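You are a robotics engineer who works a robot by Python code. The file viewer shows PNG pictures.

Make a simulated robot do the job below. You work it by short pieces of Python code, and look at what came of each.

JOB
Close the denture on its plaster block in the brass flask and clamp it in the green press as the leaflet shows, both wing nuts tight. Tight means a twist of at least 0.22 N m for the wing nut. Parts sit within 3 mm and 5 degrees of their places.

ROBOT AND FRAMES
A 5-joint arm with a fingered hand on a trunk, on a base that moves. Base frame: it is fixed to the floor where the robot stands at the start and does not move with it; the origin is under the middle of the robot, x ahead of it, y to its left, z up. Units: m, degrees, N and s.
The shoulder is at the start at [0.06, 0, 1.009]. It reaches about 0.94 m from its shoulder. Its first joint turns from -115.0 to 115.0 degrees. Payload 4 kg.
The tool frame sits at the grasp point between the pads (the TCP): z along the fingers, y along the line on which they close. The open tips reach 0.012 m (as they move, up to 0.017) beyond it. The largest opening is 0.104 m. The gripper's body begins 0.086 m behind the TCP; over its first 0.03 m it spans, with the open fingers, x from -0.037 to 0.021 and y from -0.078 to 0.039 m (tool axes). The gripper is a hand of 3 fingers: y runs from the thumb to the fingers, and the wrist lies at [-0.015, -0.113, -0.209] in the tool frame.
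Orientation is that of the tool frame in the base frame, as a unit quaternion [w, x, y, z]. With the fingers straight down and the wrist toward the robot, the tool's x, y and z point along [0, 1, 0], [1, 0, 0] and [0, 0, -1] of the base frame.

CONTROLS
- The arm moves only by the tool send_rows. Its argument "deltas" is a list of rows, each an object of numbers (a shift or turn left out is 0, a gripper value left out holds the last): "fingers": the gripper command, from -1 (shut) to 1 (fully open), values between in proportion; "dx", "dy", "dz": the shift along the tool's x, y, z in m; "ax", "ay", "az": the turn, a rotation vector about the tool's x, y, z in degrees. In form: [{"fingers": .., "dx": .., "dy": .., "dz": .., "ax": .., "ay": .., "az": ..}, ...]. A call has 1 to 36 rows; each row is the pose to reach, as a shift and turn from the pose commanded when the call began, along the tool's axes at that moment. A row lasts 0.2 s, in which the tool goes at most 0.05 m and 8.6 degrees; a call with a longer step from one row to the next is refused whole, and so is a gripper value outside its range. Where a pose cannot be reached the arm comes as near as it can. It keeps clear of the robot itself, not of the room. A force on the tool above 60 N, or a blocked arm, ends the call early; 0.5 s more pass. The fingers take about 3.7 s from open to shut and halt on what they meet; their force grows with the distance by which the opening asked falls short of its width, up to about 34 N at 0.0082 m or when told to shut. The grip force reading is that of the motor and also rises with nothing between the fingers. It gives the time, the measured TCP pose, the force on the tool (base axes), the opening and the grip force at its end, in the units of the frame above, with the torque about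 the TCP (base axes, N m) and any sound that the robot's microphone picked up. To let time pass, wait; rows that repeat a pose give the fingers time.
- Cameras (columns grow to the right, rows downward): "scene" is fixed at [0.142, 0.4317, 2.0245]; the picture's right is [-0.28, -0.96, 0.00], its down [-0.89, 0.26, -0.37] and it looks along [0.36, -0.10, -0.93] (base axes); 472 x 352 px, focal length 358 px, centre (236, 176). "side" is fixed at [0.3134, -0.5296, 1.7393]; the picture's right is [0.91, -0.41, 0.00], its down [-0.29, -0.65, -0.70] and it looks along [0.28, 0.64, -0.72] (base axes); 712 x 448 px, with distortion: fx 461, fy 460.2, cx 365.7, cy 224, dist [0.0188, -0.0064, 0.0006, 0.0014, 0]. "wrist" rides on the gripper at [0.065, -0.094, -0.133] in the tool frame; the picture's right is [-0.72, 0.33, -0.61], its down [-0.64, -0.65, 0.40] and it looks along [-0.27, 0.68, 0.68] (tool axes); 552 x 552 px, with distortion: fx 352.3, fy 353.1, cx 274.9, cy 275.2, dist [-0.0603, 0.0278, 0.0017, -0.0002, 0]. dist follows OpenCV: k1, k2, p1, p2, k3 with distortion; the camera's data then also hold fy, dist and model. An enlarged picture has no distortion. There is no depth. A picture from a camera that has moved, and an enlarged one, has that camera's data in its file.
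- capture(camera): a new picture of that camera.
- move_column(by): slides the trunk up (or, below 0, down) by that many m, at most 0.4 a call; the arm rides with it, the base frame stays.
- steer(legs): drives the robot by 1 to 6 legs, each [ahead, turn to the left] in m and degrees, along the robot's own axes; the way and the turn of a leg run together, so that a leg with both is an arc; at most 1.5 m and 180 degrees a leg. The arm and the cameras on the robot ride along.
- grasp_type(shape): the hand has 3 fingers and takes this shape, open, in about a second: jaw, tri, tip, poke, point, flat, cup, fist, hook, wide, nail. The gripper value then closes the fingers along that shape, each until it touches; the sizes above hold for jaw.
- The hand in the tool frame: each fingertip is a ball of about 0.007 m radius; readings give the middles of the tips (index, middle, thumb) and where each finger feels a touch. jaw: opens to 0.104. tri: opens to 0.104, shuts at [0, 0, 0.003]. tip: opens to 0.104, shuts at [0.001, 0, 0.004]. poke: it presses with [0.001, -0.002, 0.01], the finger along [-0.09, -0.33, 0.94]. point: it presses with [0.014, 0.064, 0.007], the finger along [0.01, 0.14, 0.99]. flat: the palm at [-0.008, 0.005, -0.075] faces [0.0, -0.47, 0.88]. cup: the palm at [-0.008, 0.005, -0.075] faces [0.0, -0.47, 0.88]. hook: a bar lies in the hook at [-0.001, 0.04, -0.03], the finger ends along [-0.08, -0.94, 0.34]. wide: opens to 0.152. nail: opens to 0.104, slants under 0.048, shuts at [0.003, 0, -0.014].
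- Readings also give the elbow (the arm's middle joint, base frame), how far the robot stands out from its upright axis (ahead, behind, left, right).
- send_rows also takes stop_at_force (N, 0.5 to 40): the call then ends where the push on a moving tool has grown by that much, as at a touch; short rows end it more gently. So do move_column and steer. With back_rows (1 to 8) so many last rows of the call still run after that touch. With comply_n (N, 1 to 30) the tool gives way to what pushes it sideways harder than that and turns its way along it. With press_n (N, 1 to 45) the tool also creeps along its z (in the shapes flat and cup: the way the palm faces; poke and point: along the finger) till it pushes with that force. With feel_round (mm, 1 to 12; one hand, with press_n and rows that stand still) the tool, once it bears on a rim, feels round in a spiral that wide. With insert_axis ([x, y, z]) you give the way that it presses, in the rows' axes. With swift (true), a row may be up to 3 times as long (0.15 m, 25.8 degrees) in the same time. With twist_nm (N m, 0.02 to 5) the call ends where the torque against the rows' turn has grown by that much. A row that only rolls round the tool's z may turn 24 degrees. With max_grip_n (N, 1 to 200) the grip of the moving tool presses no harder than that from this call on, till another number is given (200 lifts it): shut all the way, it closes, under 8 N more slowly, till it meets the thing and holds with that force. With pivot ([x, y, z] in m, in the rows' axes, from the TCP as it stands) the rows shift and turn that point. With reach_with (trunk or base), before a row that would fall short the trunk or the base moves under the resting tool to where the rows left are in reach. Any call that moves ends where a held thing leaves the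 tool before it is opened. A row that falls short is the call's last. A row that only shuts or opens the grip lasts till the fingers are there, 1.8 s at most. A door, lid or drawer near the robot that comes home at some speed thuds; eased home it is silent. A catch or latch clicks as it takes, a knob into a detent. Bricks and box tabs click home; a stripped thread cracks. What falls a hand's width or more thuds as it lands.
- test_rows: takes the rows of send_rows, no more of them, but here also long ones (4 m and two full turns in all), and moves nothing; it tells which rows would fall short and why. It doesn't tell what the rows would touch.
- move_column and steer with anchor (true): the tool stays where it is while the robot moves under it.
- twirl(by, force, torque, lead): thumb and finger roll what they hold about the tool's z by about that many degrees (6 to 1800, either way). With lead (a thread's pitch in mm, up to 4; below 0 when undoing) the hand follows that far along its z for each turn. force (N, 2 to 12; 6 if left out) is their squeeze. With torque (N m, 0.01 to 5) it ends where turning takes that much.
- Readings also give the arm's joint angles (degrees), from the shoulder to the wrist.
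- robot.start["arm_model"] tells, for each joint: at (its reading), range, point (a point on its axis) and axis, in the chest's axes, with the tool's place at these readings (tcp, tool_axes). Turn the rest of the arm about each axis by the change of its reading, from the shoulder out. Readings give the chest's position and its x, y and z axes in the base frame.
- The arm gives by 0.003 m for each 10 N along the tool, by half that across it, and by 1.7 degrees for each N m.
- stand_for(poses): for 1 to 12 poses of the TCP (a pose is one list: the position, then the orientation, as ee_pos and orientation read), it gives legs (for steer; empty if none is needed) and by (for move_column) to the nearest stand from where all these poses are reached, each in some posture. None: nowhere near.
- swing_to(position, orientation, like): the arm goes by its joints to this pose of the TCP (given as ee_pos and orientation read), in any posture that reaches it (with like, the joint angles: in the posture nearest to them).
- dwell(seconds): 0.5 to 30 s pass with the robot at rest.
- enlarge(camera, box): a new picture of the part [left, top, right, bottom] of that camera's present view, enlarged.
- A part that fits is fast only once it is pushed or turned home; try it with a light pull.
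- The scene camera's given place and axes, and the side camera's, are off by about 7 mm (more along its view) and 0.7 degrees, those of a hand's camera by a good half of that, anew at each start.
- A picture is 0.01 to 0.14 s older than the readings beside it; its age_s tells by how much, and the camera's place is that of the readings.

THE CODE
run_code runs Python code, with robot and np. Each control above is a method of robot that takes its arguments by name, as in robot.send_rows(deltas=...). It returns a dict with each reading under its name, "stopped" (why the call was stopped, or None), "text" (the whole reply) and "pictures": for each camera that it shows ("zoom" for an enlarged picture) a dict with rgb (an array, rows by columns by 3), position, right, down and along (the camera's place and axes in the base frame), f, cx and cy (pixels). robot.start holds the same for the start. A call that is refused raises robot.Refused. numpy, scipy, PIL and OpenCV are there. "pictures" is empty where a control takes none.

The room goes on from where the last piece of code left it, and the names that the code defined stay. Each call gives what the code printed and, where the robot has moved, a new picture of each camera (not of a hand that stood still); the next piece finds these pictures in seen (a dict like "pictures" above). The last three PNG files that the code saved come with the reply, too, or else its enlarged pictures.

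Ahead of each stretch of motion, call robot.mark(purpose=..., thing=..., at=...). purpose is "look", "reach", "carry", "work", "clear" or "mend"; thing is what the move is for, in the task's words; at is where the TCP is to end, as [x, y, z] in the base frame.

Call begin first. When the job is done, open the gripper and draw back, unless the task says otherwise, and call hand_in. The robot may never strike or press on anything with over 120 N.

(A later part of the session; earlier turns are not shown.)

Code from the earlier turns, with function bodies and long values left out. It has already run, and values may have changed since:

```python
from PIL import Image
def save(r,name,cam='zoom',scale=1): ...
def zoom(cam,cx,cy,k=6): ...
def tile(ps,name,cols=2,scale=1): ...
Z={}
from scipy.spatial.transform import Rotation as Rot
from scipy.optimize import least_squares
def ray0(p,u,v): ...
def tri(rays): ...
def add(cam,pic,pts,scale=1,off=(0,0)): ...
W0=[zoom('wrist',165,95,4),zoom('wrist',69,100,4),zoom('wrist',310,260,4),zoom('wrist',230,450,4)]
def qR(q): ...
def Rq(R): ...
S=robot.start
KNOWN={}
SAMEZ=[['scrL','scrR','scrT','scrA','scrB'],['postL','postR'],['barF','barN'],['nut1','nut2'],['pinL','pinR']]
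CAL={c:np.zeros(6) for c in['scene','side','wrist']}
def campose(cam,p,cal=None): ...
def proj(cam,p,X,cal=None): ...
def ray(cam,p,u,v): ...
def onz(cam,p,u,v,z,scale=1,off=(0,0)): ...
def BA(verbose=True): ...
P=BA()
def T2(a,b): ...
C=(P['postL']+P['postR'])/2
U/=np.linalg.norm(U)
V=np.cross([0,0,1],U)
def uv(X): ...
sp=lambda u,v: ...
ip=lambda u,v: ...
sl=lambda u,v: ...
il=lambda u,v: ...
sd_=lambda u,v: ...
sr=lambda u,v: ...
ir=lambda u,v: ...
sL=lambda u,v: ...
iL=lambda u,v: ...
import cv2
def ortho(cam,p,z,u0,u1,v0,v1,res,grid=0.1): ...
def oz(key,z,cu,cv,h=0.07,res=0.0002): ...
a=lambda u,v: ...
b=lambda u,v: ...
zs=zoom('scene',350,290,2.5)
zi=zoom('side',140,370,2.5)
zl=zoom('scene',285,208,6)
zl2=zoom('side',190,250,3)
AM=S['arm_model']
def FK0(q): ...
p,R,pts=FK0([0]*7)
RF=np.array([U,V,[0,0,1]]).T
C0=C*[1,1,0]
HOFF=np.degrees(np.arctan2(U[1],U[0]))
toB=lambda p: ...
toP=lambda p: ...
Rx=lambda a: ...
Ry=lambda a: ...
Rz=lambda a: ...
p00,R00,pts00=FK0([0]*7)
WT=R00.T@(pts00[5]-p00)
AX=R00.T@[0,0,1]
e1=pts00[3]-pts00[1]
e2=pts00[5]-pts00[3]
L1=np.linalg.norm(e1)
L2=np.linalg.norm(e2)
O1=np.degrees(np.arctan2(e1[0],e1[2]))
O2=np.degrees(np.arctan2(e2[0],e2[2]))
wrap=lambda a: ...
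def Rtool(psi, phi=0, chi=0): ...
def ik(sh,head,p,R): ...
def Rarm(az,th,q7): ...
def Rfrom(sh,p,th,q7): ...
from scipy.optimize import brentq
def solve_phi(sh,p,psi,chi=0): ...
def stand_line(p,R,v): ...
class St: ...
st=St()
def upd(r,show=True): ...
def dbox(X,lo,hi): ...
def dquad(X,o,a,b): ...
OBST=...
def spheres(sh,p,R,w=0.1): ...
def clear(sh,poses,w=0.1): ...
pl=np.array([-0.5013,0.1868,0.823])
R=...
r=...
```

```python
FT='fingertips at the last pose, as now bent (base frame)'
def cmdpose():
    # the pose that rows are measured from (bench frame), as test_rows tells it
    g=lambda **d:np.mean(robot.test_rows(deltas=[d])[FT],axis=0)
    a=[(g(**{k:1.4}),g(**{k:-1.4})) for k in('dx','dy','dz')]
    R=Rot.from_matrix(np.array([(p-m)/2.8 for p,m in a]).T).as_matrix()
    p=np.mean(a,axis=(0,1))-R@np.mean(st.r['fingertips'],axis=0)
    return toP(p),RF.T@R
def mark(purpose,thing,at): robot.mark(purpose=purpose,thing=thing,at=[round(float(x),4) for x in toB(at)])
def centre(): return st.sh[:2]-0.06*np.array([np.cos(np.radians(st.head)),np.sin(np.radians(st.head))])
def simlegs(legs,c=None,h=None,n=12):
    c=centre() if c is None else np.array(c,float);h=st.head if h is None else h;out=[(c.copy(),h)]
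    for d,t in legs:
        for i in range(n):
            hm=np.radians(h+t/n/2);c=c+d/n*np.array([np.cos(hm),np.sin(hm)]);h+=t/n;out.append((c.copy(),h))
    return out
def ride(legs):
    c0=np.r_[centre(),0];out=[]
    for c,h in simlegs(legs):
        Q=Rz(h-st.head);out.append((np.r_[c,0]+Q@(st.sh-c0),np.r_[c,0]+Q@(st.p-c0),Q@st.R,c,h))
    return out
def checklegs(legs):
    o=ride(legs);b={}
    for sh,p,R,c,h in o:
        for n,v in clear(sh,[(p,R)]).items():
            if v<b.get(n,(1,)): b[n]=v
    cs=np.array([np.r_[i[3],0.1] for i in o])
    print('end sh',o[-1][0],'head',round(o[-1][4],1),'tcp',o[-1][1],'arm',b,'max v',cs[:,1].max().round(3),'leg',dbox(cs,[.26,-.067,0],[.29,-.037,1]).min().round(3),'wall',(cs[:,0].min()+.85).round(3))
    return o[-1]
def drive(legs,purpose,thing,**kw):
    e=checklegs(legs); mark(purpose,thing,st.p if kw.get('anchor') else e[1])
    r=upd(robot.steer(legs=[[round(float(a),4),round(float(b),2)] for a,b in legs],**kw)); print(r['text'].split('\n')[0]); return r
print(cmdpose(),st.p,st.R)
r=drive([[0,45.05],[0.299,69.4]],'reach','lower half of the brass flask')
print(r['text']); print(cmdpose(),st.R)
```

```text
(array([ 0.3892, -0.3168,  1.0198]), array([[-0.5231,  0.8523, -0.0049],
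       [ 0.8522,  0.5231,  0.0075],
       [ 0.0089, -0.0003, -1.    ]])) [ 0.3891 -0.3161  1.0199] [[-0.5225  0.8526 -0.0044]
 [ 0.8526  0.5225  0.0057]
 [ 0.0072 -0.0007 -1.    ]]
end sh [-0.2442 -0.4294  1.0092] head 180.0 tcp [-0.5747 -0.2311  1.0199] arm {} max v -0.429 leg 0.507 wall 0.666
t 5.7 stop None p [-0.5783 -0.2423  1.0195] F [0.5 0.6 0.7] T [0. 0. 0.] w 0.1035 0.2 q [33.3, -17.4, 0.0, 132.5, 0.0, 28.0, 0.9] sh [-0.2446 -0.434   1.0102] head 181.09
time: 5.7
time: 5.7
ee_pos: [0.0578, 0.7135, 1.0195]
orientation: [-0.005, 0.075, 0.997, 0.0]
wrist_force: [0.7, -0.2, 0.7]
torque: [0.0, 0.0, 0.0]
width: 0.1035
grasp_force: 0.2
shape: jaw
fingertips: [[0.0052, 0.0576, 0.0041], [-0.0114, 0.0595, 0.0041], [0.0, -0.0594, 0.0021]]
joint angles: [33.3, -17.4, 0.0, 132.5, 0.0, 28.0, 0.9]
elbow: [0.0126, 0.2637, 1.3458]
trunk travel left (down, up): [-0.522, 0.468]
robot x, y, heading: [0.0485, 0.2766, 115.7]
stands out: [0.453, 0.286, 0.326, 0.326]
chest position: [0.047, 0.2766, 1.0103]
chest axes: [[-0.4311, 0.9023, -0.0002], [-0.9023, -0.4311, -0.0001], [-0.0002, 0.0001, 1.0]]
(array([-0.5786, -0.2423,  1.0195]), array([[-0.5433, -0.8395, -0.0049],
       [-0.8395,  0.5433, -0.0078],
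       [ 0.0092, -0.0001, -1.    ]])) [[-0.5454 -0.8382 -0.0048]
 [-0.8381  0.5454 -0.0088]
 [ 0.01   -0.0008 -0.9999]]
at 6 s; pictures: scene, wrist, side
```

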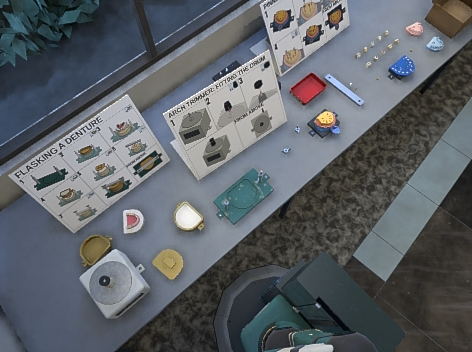

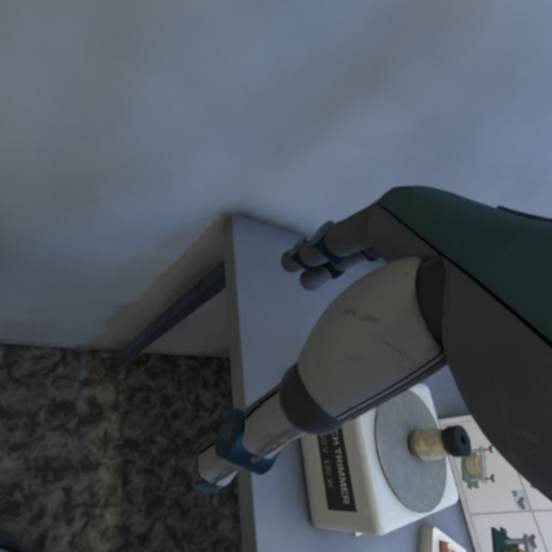

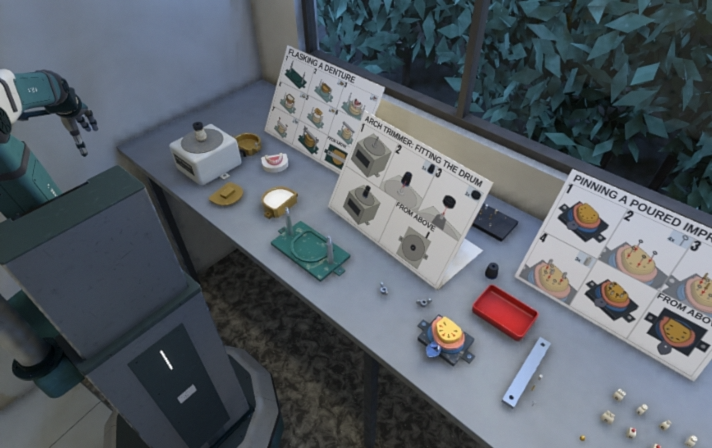

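```python
def rawpix(cam,Xp):
    p=dict(robot.capture(camera=cam)['pictures'][cam]) if cam=='wrist' else S['pictures'][cam]
    o,R=campose(cam,p);Y=(toB(Xp)-o)@R
    K=np.array([[p['f'],0,p['cx']],[0,p.get('fy',p['f']),p['cy']],[0,0,1.]])
    return cv2.projectPoints(Y.reshape(1,3),np.zeros(3),np.zeros(3),K,np.array(p.get('dist',np.zeros(5)),float))[0].ravel()
def look(cam,Xp,k=6):
    u,v=rawpix(cam,Xp); p=zoom(cam,u,v,k); p['cam']=cam; return p
def tips(): return st.p+np.array(st.r['fingertips'])@st.R.T
def draw(p,polys=(),pts=(),balls=(),scale=2,col=(255,0,0)):
    im=np.array(Image.fromarray(p['rgb']).resize((int(p['rgb'].shape[1]*scale),int(p['rgb'].shape[0]*scale)),Image.LANCZOS))
    f=lambda X:(proj(p['cam'],p,toB(X))+.5)*scale-.5
    for L in polys: cv2.polylines(im,[np.round(f(np.array(L))*16).astype(np.int32)],True,col,1,cv2.LINE_AA,4)
    for X in pts:
        u,v=np.round(f(X)).astype(int); cv2.drawMarker(im,(int(u),int(v)),col,cv2.MARKER_CROSS,9,1)
    for X in balls:
        u,v=np.round(f(X)*16).astype(int);o,R=campose(p['cam'],p); cv2.circle(im,(int(u),int(v)),int(16*scale*p['f']*0.0073/((toB(X)-o)@R[:,2])),(255,255,0),1,cv2.LINE_AA,4)
    return im
a1=look('side',st.p);a2=look('wrist',[-.504,.035,.966],4);a3=look('wrist',[-.41,.12,.81],4);a4=look('wrist',tips()[0],6)
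tile([draw(a1,balls=tips(),scale=1.5),draw(a2,pts=[[-.5039,.0346,.9656]],scale=1.5),draw(a3,pts=[toP(P['scrT']),[-0.3958,0.1642,0.8232],[-0.3943,0.1586,0.8232]],scale=1.5),draw(a4,balls=tips(),scale=1.5)],'a.png')
```

```text
at 6 s; pictures: none, as the robot has not moved
```

View /workdir/runs/start0/a.png

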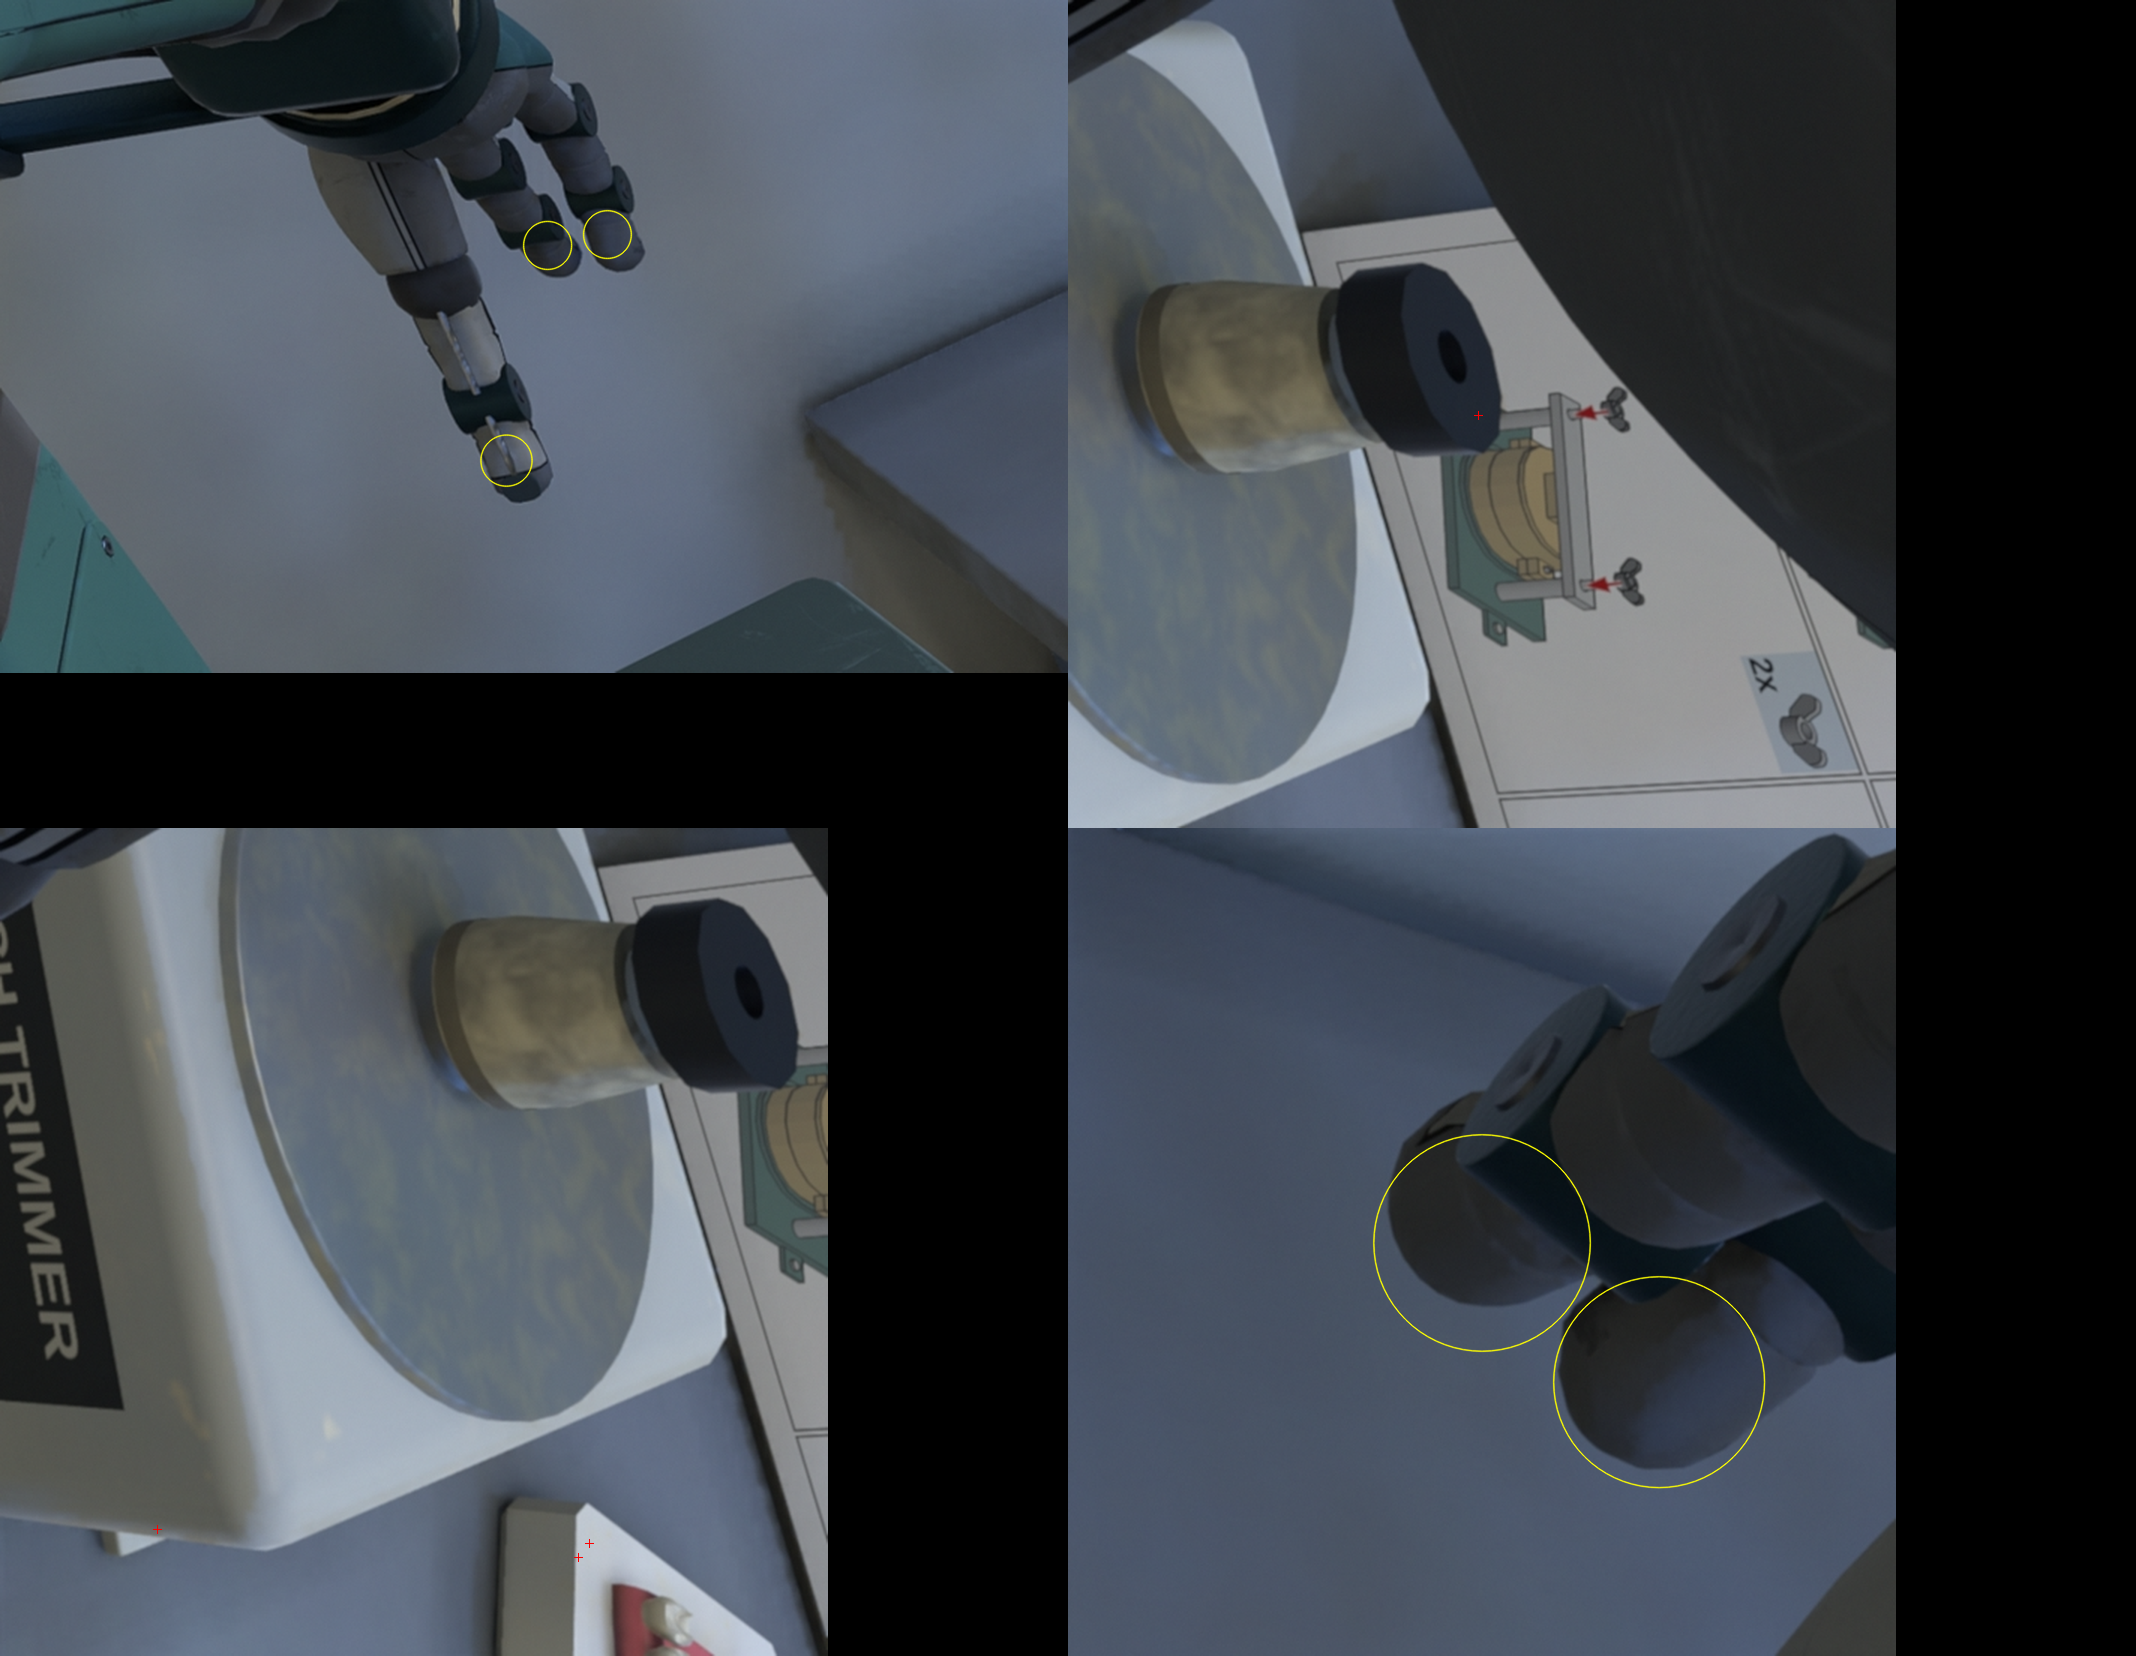

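```python
for r_,p in((S,W0[0]),(st.r,a2),(st.r,a4)):
    R=qR(r_['orientation']);print(R.T@(p['position']-np.array(r_['ee_pos'])),R.T@p['along'],R.T@p['right'])
def knowtips(tag):
    for n,t in zip(['idx','mid','thb'],tips()): KNOWN[n+tag]=(toB(t),0.0008)
knowtips('1')
add('side',a1,dict(idx1=(558,254),mid1=(621,247),thb1=(524,475)),1.5)
add('wrist',a2,dict(drum=(1452,356)),1.5,(712,0))
add('wrist',a3,dict(d3=(587,1503),d4=(576,1514)),1.5,(0,552))
add('wrist',a4,dict(idx1=(1490,1204),mid1=(1660,1367)),1.5,(712,552))
add('scene',Z['sc_trim'],dict(drum=(297,261)),1.4); add('side',Z['si_trim'],dict(drum=(1371,97)),1.4,(712,0))
add('scene',Z['sc_dent'],dict(d1=(355,944),d2=(371,928),d3=(360,1193),d4=(377,1206)),2,(0,352))
add('side',Z['si_low'],dict(d1=(1812,377),d2=(1825,381),d3=(1620,405),d4=(1612,414),lowc1=(1503,347),lowc2=(1536,343)),1.4,(712,0))
add('scene',Z['sc_low'],dict(lowc1=(1575,303),lowc2=(1576,256)),2,(472,0))
SAMEZ+=[['d1','d2','d3','d4'],['lowc1','lowc2']]
P=BA()
for n in P: print(n,toP(P[n]))
```

```text
[ 0.0622 -0.0948 -0.1307] [-0.2678  0.6846  0.6779] [-0.7197  0.3256 -0.6131]
[ 0.0636 -0.0948 -0.132 ] [-0.2679  0.6838  0.6788] [-0.7174  0.3286 -0.6142]
[ 0.0636 -0.0948 -0.132 ] [-0.2679  0.6838  0.6788] [-0.7174  0.3286 -0.6142]
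scene [-2.2375  2.9527 -4.8986] [-0.5202  0.2667  0.4469]
side [-2.6612 -3.5193  3.8593] [ 0.4854  0.2888 -0.1124]
wrist [-0.5964 -0.0281 -1.2504] [ 0.0914 -0.2658 -0.1748]
postL [0.4854 0.3624 0.9112] [0.7 0.9 1.1] [0.1, 0.1]
postR [0.5498 0.2206 0.9112] [0.8 0.8 1.1] [0.1, 0.1]
scrL [0.4721 0.3914 0.8077] [0.8 0.9 1.2] [0.3, 0.2]
scrR [0.5632 0.1911 0.8077] [0.9 0.8 1.2] [0.4, 0.4]
ringH1 [0.4499 0.4652 0.8124] [0.8 1.  1.4] [0.2, 0.2]
pinR [0.4999 0.7759 0.845 ] [0.9 1.7 1.7] [0.1, 0.2]
pinL [0.437  0.8658 0.845 ] [0.9 1.9 1.7] [0.5, 0.5]
scrT [0.3723 0.6958 0.8077] [0.8 1.3 1.2] [0.2, 0.2]
barF [ 0.8986 -0.1946  0.8129] [1.7 1.1 1.6] [0.1, 0.1, 0.2]
barN [ 0.76   -0.2663  0.8129] [1.4 1.1 1.6] [0.1, 0.1, 0.2]
scrB [ 0.7339 -0.1511  0.8077] [1.3 0.9 1.2] [0.1, 0.1]
nut1 [0.6392 0.0869 0.8109] [1.  0.8 1.3] [0.2, 0.2]
nut2 [0.7115 0.0136 0.8109] [1.2 0.8 1.3] [0.0, 0.0]
scrA [ 0.6822 -0.038   0.8076] [1.1 0.8 1.2] [0.7, 0.6]
idx0 [ 0.443  -0.2268  1.0161] [0.6 0.7 0.8] [0.6, 1.0]
mid0 [ 0.4326 -0.2401  1.0159] [0.6 0.6 0.7] [0.1, 0.3]
thb0 [ 0.3394 -0.1637  1.0168] [0.5 0.6 0.8] [0.5, 1.0]
idx1 [0.0606 0.7722 1.0163] [0.5 0.6 0.6] [0.1, 0.4]
mid1 [0.0778 0.7708 1.0152] [0.5 0.6 0.5] [0.0, 0.1]
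thb1 [0.0492 0.6545 1.0168] [0.5 0.7 0.6] [0.2]
drum [0.3386 0.7689 0.9625] [0.6 1.3 1.2] [0.1, 0.0, 0.1]
d3 [0.5031 0.7233 0.8224] [0.9 1.5 1.6] [0.3, 0.4, 0.5]
d4 [0.4985 0.7198 0.8223] [0.9 1.5 1.6] [0.2, 0.2, 0.2]
d1 [0.5764 0.7117 0.8223] [1.  1.5 1.6] [0.1, 0.2]
d2 [0.58   0.7066 0.8223] [1.  1.5 1.6] [0.2, 0.3]
lowc1 [0.4699 0.7739 0.8261] [0.9 1.7 1.7] [0.1, 0.1]
lowc2 [0.4826 0.7714 0.8261] [0.9 1.7 1.7] [0.3, 0.3]
postL [-0.0816  0.0017  0.9112]
postR [0.0741 0.0016 0.9112]
scrL [-0.1136  0.0016  0.8077]
scrR [0.1065 0.0016 0.8077]
ringH1 [-0.1899  0.0119  0.8124]
pinR [-0.4521  0.1861  0.845 ]
pinL [-0.56   0.166  0.845]
scrT [-0.432   0.0367  0.8077]
barF [0.5963 0.1473 0.8129]
barN [ 0.6043 -0.0085  0.8129]
scrB [0.4886 0.0154 0.8077]
nut1 [0.2328 0.0277 0.8109]
nut2 [0.3294 0.0632 0.8109]
scrA [0.3642 0.0152 0.8076]
idx0 [ 0.4372 -0.2807  1.0161]
mid0 [ 0.445  -0.2957  1.0159]
thb0 [ 0.3368 -0.3489  1.0168]
idx1 [-0.6305 -0.2154  1.0163]
mid1 [-0.6221 -0.2003  1.0152]
thb1 [-0.5281 -0.2745  1.0168]
drum [-0.5125  0.0363  0.9625]
d3 [-0.4029  0.1672  0.8224]
d4 [-0.4016  0.1615  0.8223]
d1 [-0.3621  0.2291  0.8223]
d2 [-0.3559  0.2303  0.8223]
lowc1 [-0.4627  0.1578  0.8261]
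lowc2 [-0.4552  0.1684  0.8261]
at 6 s; pictures: none, as the robot has not moved
```

```python
MP=np.array([0.065,-0.094,-0.133]); _al=np.array([-0.2678,0.6842,0.6783]);_ri=np.array([-0.7186,0.3271,-0.6137])
MR=Rot.from_matrix(np.array([_ri,np.cross(_al,_ri),_al]).T).as_matrix()
def fixw(p,r_):
    R=qR(r_['orientation']); Rp=np.array([p['right'],p['down'],p['along']]).T@MR.T
    R=Rot.from_matrix([R,Rp]).mean().as_matrix()
    p['position']=np.array(r_['ee_pos'])+R@MP; p['right'],p['down'],p['along']=(R@MR).T; return p
for p in W0: fixw(p,S)
for p in (a2,a3,a4): fixw(p,st.r)
def look(cam,Xp,k=6):
    u,v=rawpix(cam,Xp); p=zoom(cam,u,v,k); p['cam']=cam
    return fixw(p,st.r) if cam=='wrist' else p
for k in Z: Z[k]['cam']='scene' if k.startswith('sc') else 'side'
P=BA(False); print(CAL); print({n:toP(P[n]) for n in('postL','postR','pinL','pinR','drum','scrL','barF','barN')})
def Dshape(a,b,h,c):
    t=np.radians(np.arange(0,181,22.5))
    return np.array([(-a+c,h),(a-c,h),(a,h-c)]+[(a*np.cos(x),-b*np.sin(x)) for x in t]+[(-a,h-c)])
def place2(pts,pose,z):
    pts=np.atleast_2d(pts); return np.c_[pts@Rz(pose[2])[:2,:2].T+pose[:2],np.full(len(pts),z)]
def fitD(key,pix,z,scale,off,yaw0):
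    X=np.array([toP(onz(Z[key]['cam'],Z[key],u,v,z,scale,off))[:2] for u,v in pix])
    def res(x):
        M=place2(Dshape(*x[3:6],x[6]),x[:3],0)[:,:2]; return np.r_[(M-X).ravel()]
    s=least_squares(res,[*X.mean(0),yaw0,.047,.04,.04,.008]); print(key,s.x,np.abs(s.fun).max().round(4)); return s.x
zt=P['scrL'][2]-0.007; print('table',zt)
Dlow=fitD('sc_low',[(1575,303),(1366,529),(1323,535),(1245,466),(1216,416),(1210,357),(1228,292),(1267,230),(1319,184),(1380,166),(1447,167),(1503,190),(1576,256)],P['lowc1'][2],2,(472,0),190)
Ddent=fitD('sc_dent',[(360,1193),(355,944),(371,928),(470,915),(517,920),(556,946),(586,994),(597,1053),(590,1113),(562,1162),(524,1189),(476,1197),(377,1206)],P['d1'][2],2,(0,352),57)
Dring=fitD('sc_ring',[(1402,885),(1596,1064),(1595,1104),(1519,1184),(1468,1214),(1408,1225),(1350,1210),(1297,1176),(1259,1127),(1243,1069),(1253,1011),(1284,960),(1360,887)],zt+.0315,2,(472,352),-84)
Dlid=fitD('sc_lid',[(327,351),(188,227),(188,202),(238,146),(270,121),(307,113),(347,118),(384,139),(411,172),(424,212),(421,253),(402,290),(352,349)],zt+.010,1.3,(0,0),100)
Dpress=fitD('sc_press',[(263,296),(479,119),(539,123),(618,208),(649,260),(656,322),(639,388),(596,442),(532,477),(460,489),(391,475),(336,440),(259,355)],zt+.018,2,(0,0),0)
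```

```text
{'scene': array([-0.0024,  0.0029, -0.0043, -0.009 ,  0.0048,  0.0073]), 'side': array([-0.0021, -0.0041,  0.0042,  0.008 ,  0.0047, -0.0022]), 'wrist': array([-0.0006,  0.0023, -0.    ,  0.0011, -0.0034, -0.0032])}
{'postL': array([-0.0815,  0.0018,  0.9113]), 'postR': array([0.0742, 0.0018, 0.9113]), 'pinL': array([-0.5596,  0.1658,  0.8449]), 'pinR': array([-0.4518,  0.1859,  0.845 ]), 'drum': array([-0.5121,  0.0362,  0.9624]), 'scrL': array([-0.1133,  0.0017,  0.8078]), 'barF': array([0.5963, 0.1476, 0.813 ]), 'barN': array([ 0.6043, -0.0081,  0.8131])}
table 0.8007810666834014
sc_low [ -0.5082   0.1886 190.9482   0.0481   0.0438   0.0387   0.0086] 0.0015
sc_dent [-0.356   0.1783 54.8964  0.0425  0.0354  0.0332  0.0054] 0.003
sc_ring [ -0.2089   0.0648 -83.7613   0.0478   0.0415   0.0394   0.0084] 0.0006
sc_lid [-0.3465 -0.013  99.9285  0.0479  0.0418  0.0385  0.0074] 0.0006
sc_press [-0.0035  0.0013  0.1687  0.0554  0.05    0.0478  0.0127] 0.0009
at 6 s; pictures: none, as the robot has not moved
```

```python
from scipy.ndimage import map_coordinates,gaussian_filter
def segs(poly,closed=True):
    poly=np.asarray(poly);n=len(poly); return [(poly[i],poly[(i+1)%n]) for i in range(n if closed else n-1)]
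def edgefit(views,x0,sig,wins=(0.002,0.001,0.0006),step=0.0015,thr=1.5,verbose=True):
    # views: list of (pic, fn(x)->segments, optional keep(pixels)->bool)
    x0=np.array(x0,float);x=x0.copy();sig=np.array(sig,float)
    for win in wins:
        data=[]
        for vw in views:
            p,fn=vw[:2]; img=gaussian_filter(p['rgb'].astype(float),(.7,.7,0)); sg=np.array(fn(x));idx=[];ts=[]
            for i,(a,b) in enumerate(sg):
                n=max(1,int(np.linalg.norm(b-a)/step)); idx+=[i]*n; ts+=list((np.arange(n)+.5)/n)
            idx=np.array(idx);ts=np.array(ts)[:,None]
            X=sg[idx,0]*(1-ts)+sg[idx,1]*ts; px=proj(p['cam'],p,toB(X)); d=proj(p['cam'],p,toB(sg[idx,1]))-proj(p['cam'],p,toB(sg[idx,0])); nn=np.c_[-d[:,1],d[:,0]]/np.linalg.norm(d,axis=1)[:,None]
            sc=p['f']/((toB(X.mean(0))-p['position'])@p['along']); o=np.arange(-win*sc-1,win*sc+1.01,.25)
            Q=px[:,None]+o[None,:,None]*nn[:,None]
            prof=np.stack([map_coordinates(img[...,c],[Q[...,1],Q[...,0]],order=1,mode='nearest') for c in range(3)],-1)
            g=np.linalg.norm(prof[:,4:]-prof[:,:-4],axis=-1); j=g.argmax(1); H,W=img.shape[:2]
            ok=(g.max(1)>thr)&(j>0)&(j<g.shape[1]-1)&(px[:,0]>3)&(px[:,1]>3)&(px[:,0]<W-4)&(px[:,1]<H-4)
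            if len(vw)>2: ok&=vw[2](X)
            data.append((p,fn,idx[ok],ts[ok],(px+o[j+2][:,None]*nn)[ok],nn[ok],sc))
        def res(x):
            r=[(x-x0)/sig]
            for p,fn,idx,ts,q,nn,sc in data:
                sg=np.array(fn(x));X=sg[idx,0]*(1-ts)+sg[idx,1]*ts
                r.append(((proj(p['cam'],p,toB(X))-q)*nn).sum(1)/sc/0.0003)
            return np.concatenate(r)
        s=least_squares(res,x,loss='cauchy',x_scale=sig);x=s.x
    if verbose: print('fit',x,'n',len(s.fun)-len(x),'med mm',round(float(np.median(np.abs(s.fun[len(x):])))*.3,2))
    return x
def rect(a,b): return np.array([(-a,b),(a,b),(a,-b),(-a,-b)])
def circ(r,c=(0,0),n=16): t=np.arange(n)*2*np.pi/n; return np.c_[c[0]+r*np.cos(t),c[1]+r*np.sin(t)]
ims=[];FIT={}
for key,x0,z in [('sc_low',[-.5082,.190,190.5,.0478,.0415,.0394,.0084],P['lowc1'][2]),('sc_dent',[-.356,.180,56.6,.042,.0354,.0332,.0045],P['d1'][2]),('sc_ring',Dring,zt+.0315),('sc_lid',Dlid,zt+.010),('sc_press',Dpress,zt+.018)]:
    f=lambda x,z=z:place2(Dshape(*x[3:]),x[:3],z)
    x=edgefit([(Z[key],lambda x:segs(f(x)))],x0,[.005,.005,5,.003,.003,.003,.003],wins=(.0012,.0008,.0005));FIT[key]=x
    ims.append(draw(Z[key],[f(x)],scale=1.5))
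tile(ims,'a.png',cols=3)
_=robot.capture(camera='scene')
```

```text
fit [ -0.5086   0.1901 190.4903   0.0476   0.0416   0.0398   0.0077] n 193 med mm 0.1
fit [-0.3551  0.1803 56.5974  0.0412  0.0357  0.0326  0.0041] n 169 med mm 0.08
fit [ -0.2091   0.0651 -83.7803   0.0477   0.0419   0.0394   0.0079] n 197 med mm 0.07
fit [ -0.3462  -0.0127 100.2423   0.0474   0.0416   0.0394   0.008 ] n 193 med mm 0.08
fit [-0.0036  0.0013 -0.0515  0.0557  0.0494  0.0482  0.0127] n 226 med mm 0.11
at 6 s; pictures: none, as the robot has not moved
```

View /workdir/runs/start0/a.png

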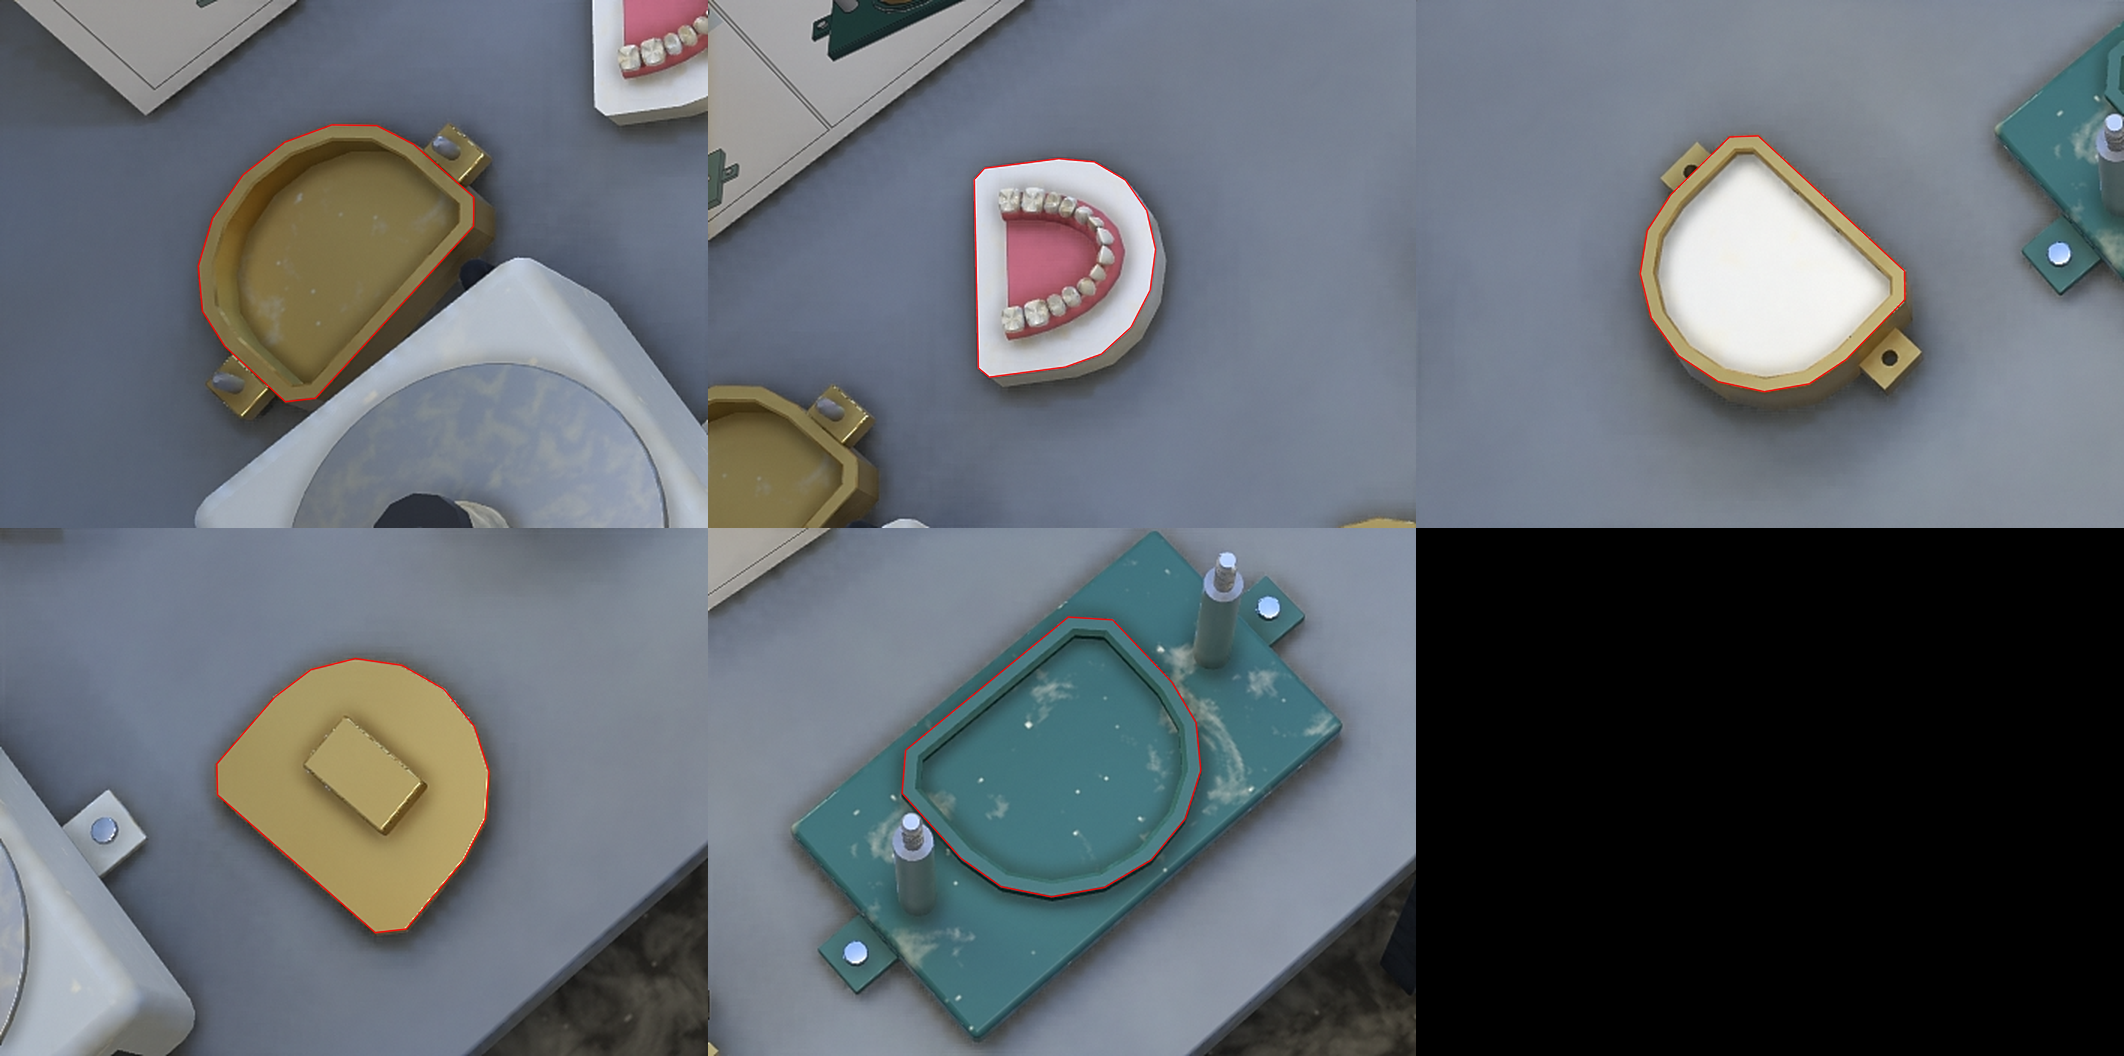

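```python
from scipy.interpolate import PchipInterpolator
OBST['drum']=lambda X:np.hypot(np.maximum(np.hypot(X[:,0]+.512,X[:,1]-.036)-.016,0),np.maximum(X[:,2]-.963,0))
OBST['trim']=lambda X:dbox(X,[-.58,-.04,.8],[-.444,.114,.896])
OBST['postL']=lambda X:dbox(X,[-.0875,-.004,.8],[-.0755,.008,.912]);OBST['postR']=lambda X:dbox(X,[.068,-.004,.8],[.080,.008,.912])
gval=lambda w,full=0.104:float(np.clip(2*w/full-1,-1,1))
def thq(p,R): k=ik(st.sh,st.head,np.array(p,float),R); return k['th'],k['q'][4]
def plan(wps,step=0.04,astep=7.0,start=None,ease=0.6):
    # wps: (p, th, q7); smooth path on the poses that the five joints can take
    p0,R0=start or cmdpose(); K=np.array([np.r_[p0,thq(p0,R0)]]+[np.r_[w[0],w[1],w[2]] for w in wps])
    cost=lambda d:np.maximum(np.linalg.norm(d[...,:3],axis=-1)/step,np.hypot(d[...,3],d[...,4])/astep)+1e-6
    s=np.r_[0,np.cumsum(cost(np.diff(K,axis=0)))]; f=PchipInterpolator(s,K)
    ss=np.linspace(0,s[-1],200);Q=f(ss);Rs=Rot.from_matrix([Rfrom(st.sh,q[:3],q[3],q[4]) for q in Q])
    dc=np.maximum(np.linalg.norm(np.diff(Q[:,:3],axis=0),axis=1)/step,np.degrees((Rs[:-1].inv()*Rs[1:]).magnitude())/astep)+1e-9
    c=np.r_[0,np.cumsum(dc)]
    n=max(1,int(np.ceil(c[-1]+(2*(1-ease) if c[-1]>1 else 0)))); w=np.ones(n)
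    if n>2: w[0]=w[-1]=ease
    Q=f(np.interp(np.cumsum(w)/w.sum()*c[-1],c,ss))
    return (p0,R0),[(q[:3],Rfrom(st.sh,q[:3],q[3],q[4])) for q in Q]
def rows(pl_,g=None):
    (p0,R0),poses=pl_;out=[]
    for i,(p,R) in enumerate(poses):
        d=R0.T@(p-p0);a=Rot.from_matrix(R0.T@R).as_rotvec(degrees=True)
        o={k:round(float(v),5) for k,v in zip(['dx','dy','dz','ax','ay','az'],[*d,*a])}
        gi=g[i] if isinstance(g,(list,np.ndarray)) else g
        if gi is not None:o['fingers']=round(float(gi),4)
        out.append(o)
    return out
def check(pl_,w=0.1,test=True):
    ks=[ik(st.sh,st.head,p,R) for p,R in pl_[1]];qs=np.array([k['q'] for k in ks])
    print(len(ks),'rows ok',all(k['ok'] for k in ks),'qmin',qs.min(0).round(),'qmax',qs.max(0).round(),clear(st.sh,pl_[1],w))
    if test and len(ks)<=36:
        t=robot.test_rows(deltas=rows(pl_))['text'].split('\n')[0];print(t);return t.startswith('every')
def go(pl_,purpose,thing,g=None,**kw):
    if purpose: mark(purpose,thing,pl_[1][-1][0])
    r=upd(robot.send_rows(deltas=rows(pl_,g),**kw)); extra(r); return r
STD=('time','ee_pos','orientation','wrist_force','torque','width','grasp_force','shape','joint angles','elbow','trunk travel','robot x','stands out','chest')
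def extra(r): print('   '+' | '.join(l for l in r['text'].split('\n') if not l.startswith(STD)))
x=FIT['sc_low'];psi=x[2]-90; pg=np.r_[x[:2],0.8215]+Rtool(psi)@[0.0012,0.0003,0]
phi=solve_phi(st.sh,pg,psi,1.0);Rg=Rtool(psi,phi,1.0);th,q7=thq(pg,Rg);print(pg,phi,th,q7,clear(st.sh,[(pg,Rg)],.097))
pl_=plan([([-.545,-.03,1.02],th,q7*.5),([-.512,.15,1.0],th,q7),(pg+[0,0,0.11],th,q7),(pg+[0,0,0.05],th,q7)])
if check(pl_,.097): go(pl_,'reach','lower half of the brass flask',gval(.097))
FL=Dshape(.0476,.0417,.0396,.0079)
a1=look('side',st.p+[0,-.04,.04],4);a2=look('wrist',pg,2.5);a3=look('scene',pg+[0,-.04,.04],4)
pl2=[place2(FL,FIT['sc_low'],P['lowc1'][2])];pt=[toP(P['pinL']),toP(P['pinR'])]
tile([draw(a,pl2,pt,tips(),1.5) for a in(a1,a2,a3)],'a.png')
```

```text
[-0.5099  0.1902  0.8215] 7.92405683161761 143.26847731548727 13.320342891974471 {'trim': (0.012, 'thumb'), 'drum': (0.017, 'cam'), 'L1': (0.02, 'fing')}
15 rows ok True qmin [ 36. -16.  81.  19.   1.] qmax [ 70.  40. 131.  32.  13.] {'drum': (0.036, 'thumb'), 'trim': (0.012, 'thumb'), 'L1': (0.045, 'fing')}
every row is in reach
t 9.1 stop None p [-0.5092  0.1905  0.8699] F [ 0.2 -0.3 -1.3] T [-0.01  0.   -0.01] w 0.0951 0.2 q [70.0, 40.0, 0.0, 84.0, 0.0, 19.2, 13.2] sh [-0.2439 -0.4338  1.0081] head 181.1
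   fingertips: [[0.0067, 0.055, 0.0039], [-0.0108, 0.0553, 0.0045], [0.0002, -0.0561, 0.0023]] | joints allow a turn about the tool's z of: [0.0, 0.0]
at 9 s; pictures: scene, wrist, side
```

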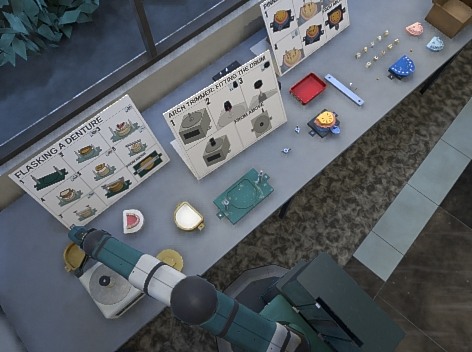

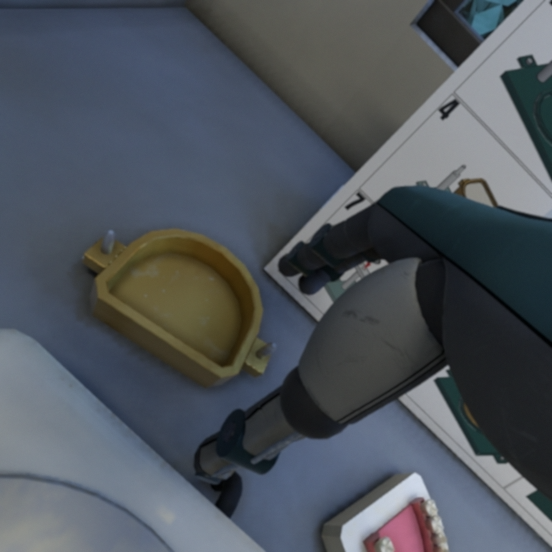

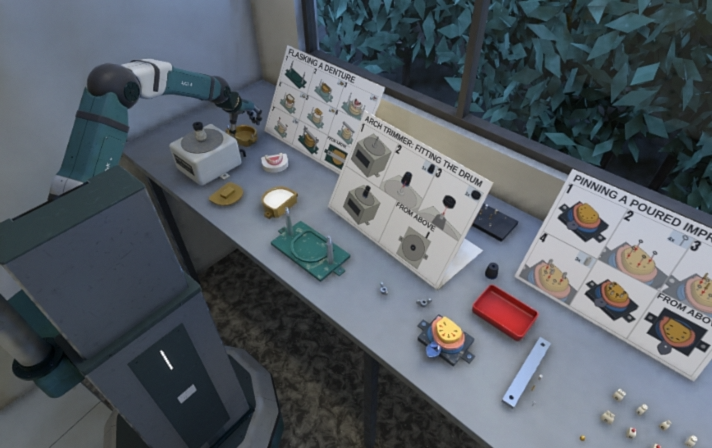

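```python
a4=look('wrist',[-.37,.2,.83],4)
def tile(ps,name,cols=2,scale=1):
    ims=[p['rgb'] if isinstance(p,dict) else p for p in ps]; R_=[ims[i:i+cols] for i in range(0,len(ims),cols)]
    W=max(sum(i.shape[1] for i in r) for r in R_);H=sum(max(i.shape[0] for i in r) for r in R_)
    out=np.zeros((H,W,3),np.uint8);y=0;offs=[]
    for r in R_:
        x=0
        for i in r: out[y:y+i.shape[0],x:x+i.shape[1]]=i;offs.append((x,y));x+=i.shape[1]
        y+=max(i.shape[0] for i in r)
    im=Image.fromarray(out);scale=min(scale,2000/max(W,H))
    if scale!=1: im=im.resize((int(W*scale),int(H*scale)),Image.LANCZOS)
    im.save(name);print(name,offs,scale)
tile([draw(a,pl2,pt,tips(),1.5) for a in(a1,a2,a3,a4)],'a.png')
print(cmdpose())
```

```text
a.png [(0, 0), (1068, 0), (0, 828), (708, 828)] 1
(array([-0.509 ,  0.1906,  0.8711]), array([[-0.9744, -0.182 , -0.1323],
       [-0.1779,  0.9831, -0.0423],
       [ 0.1377, -0.0177, -0.9903]]))
at 9 s; pictures: scene, wrist, side, a.png
```

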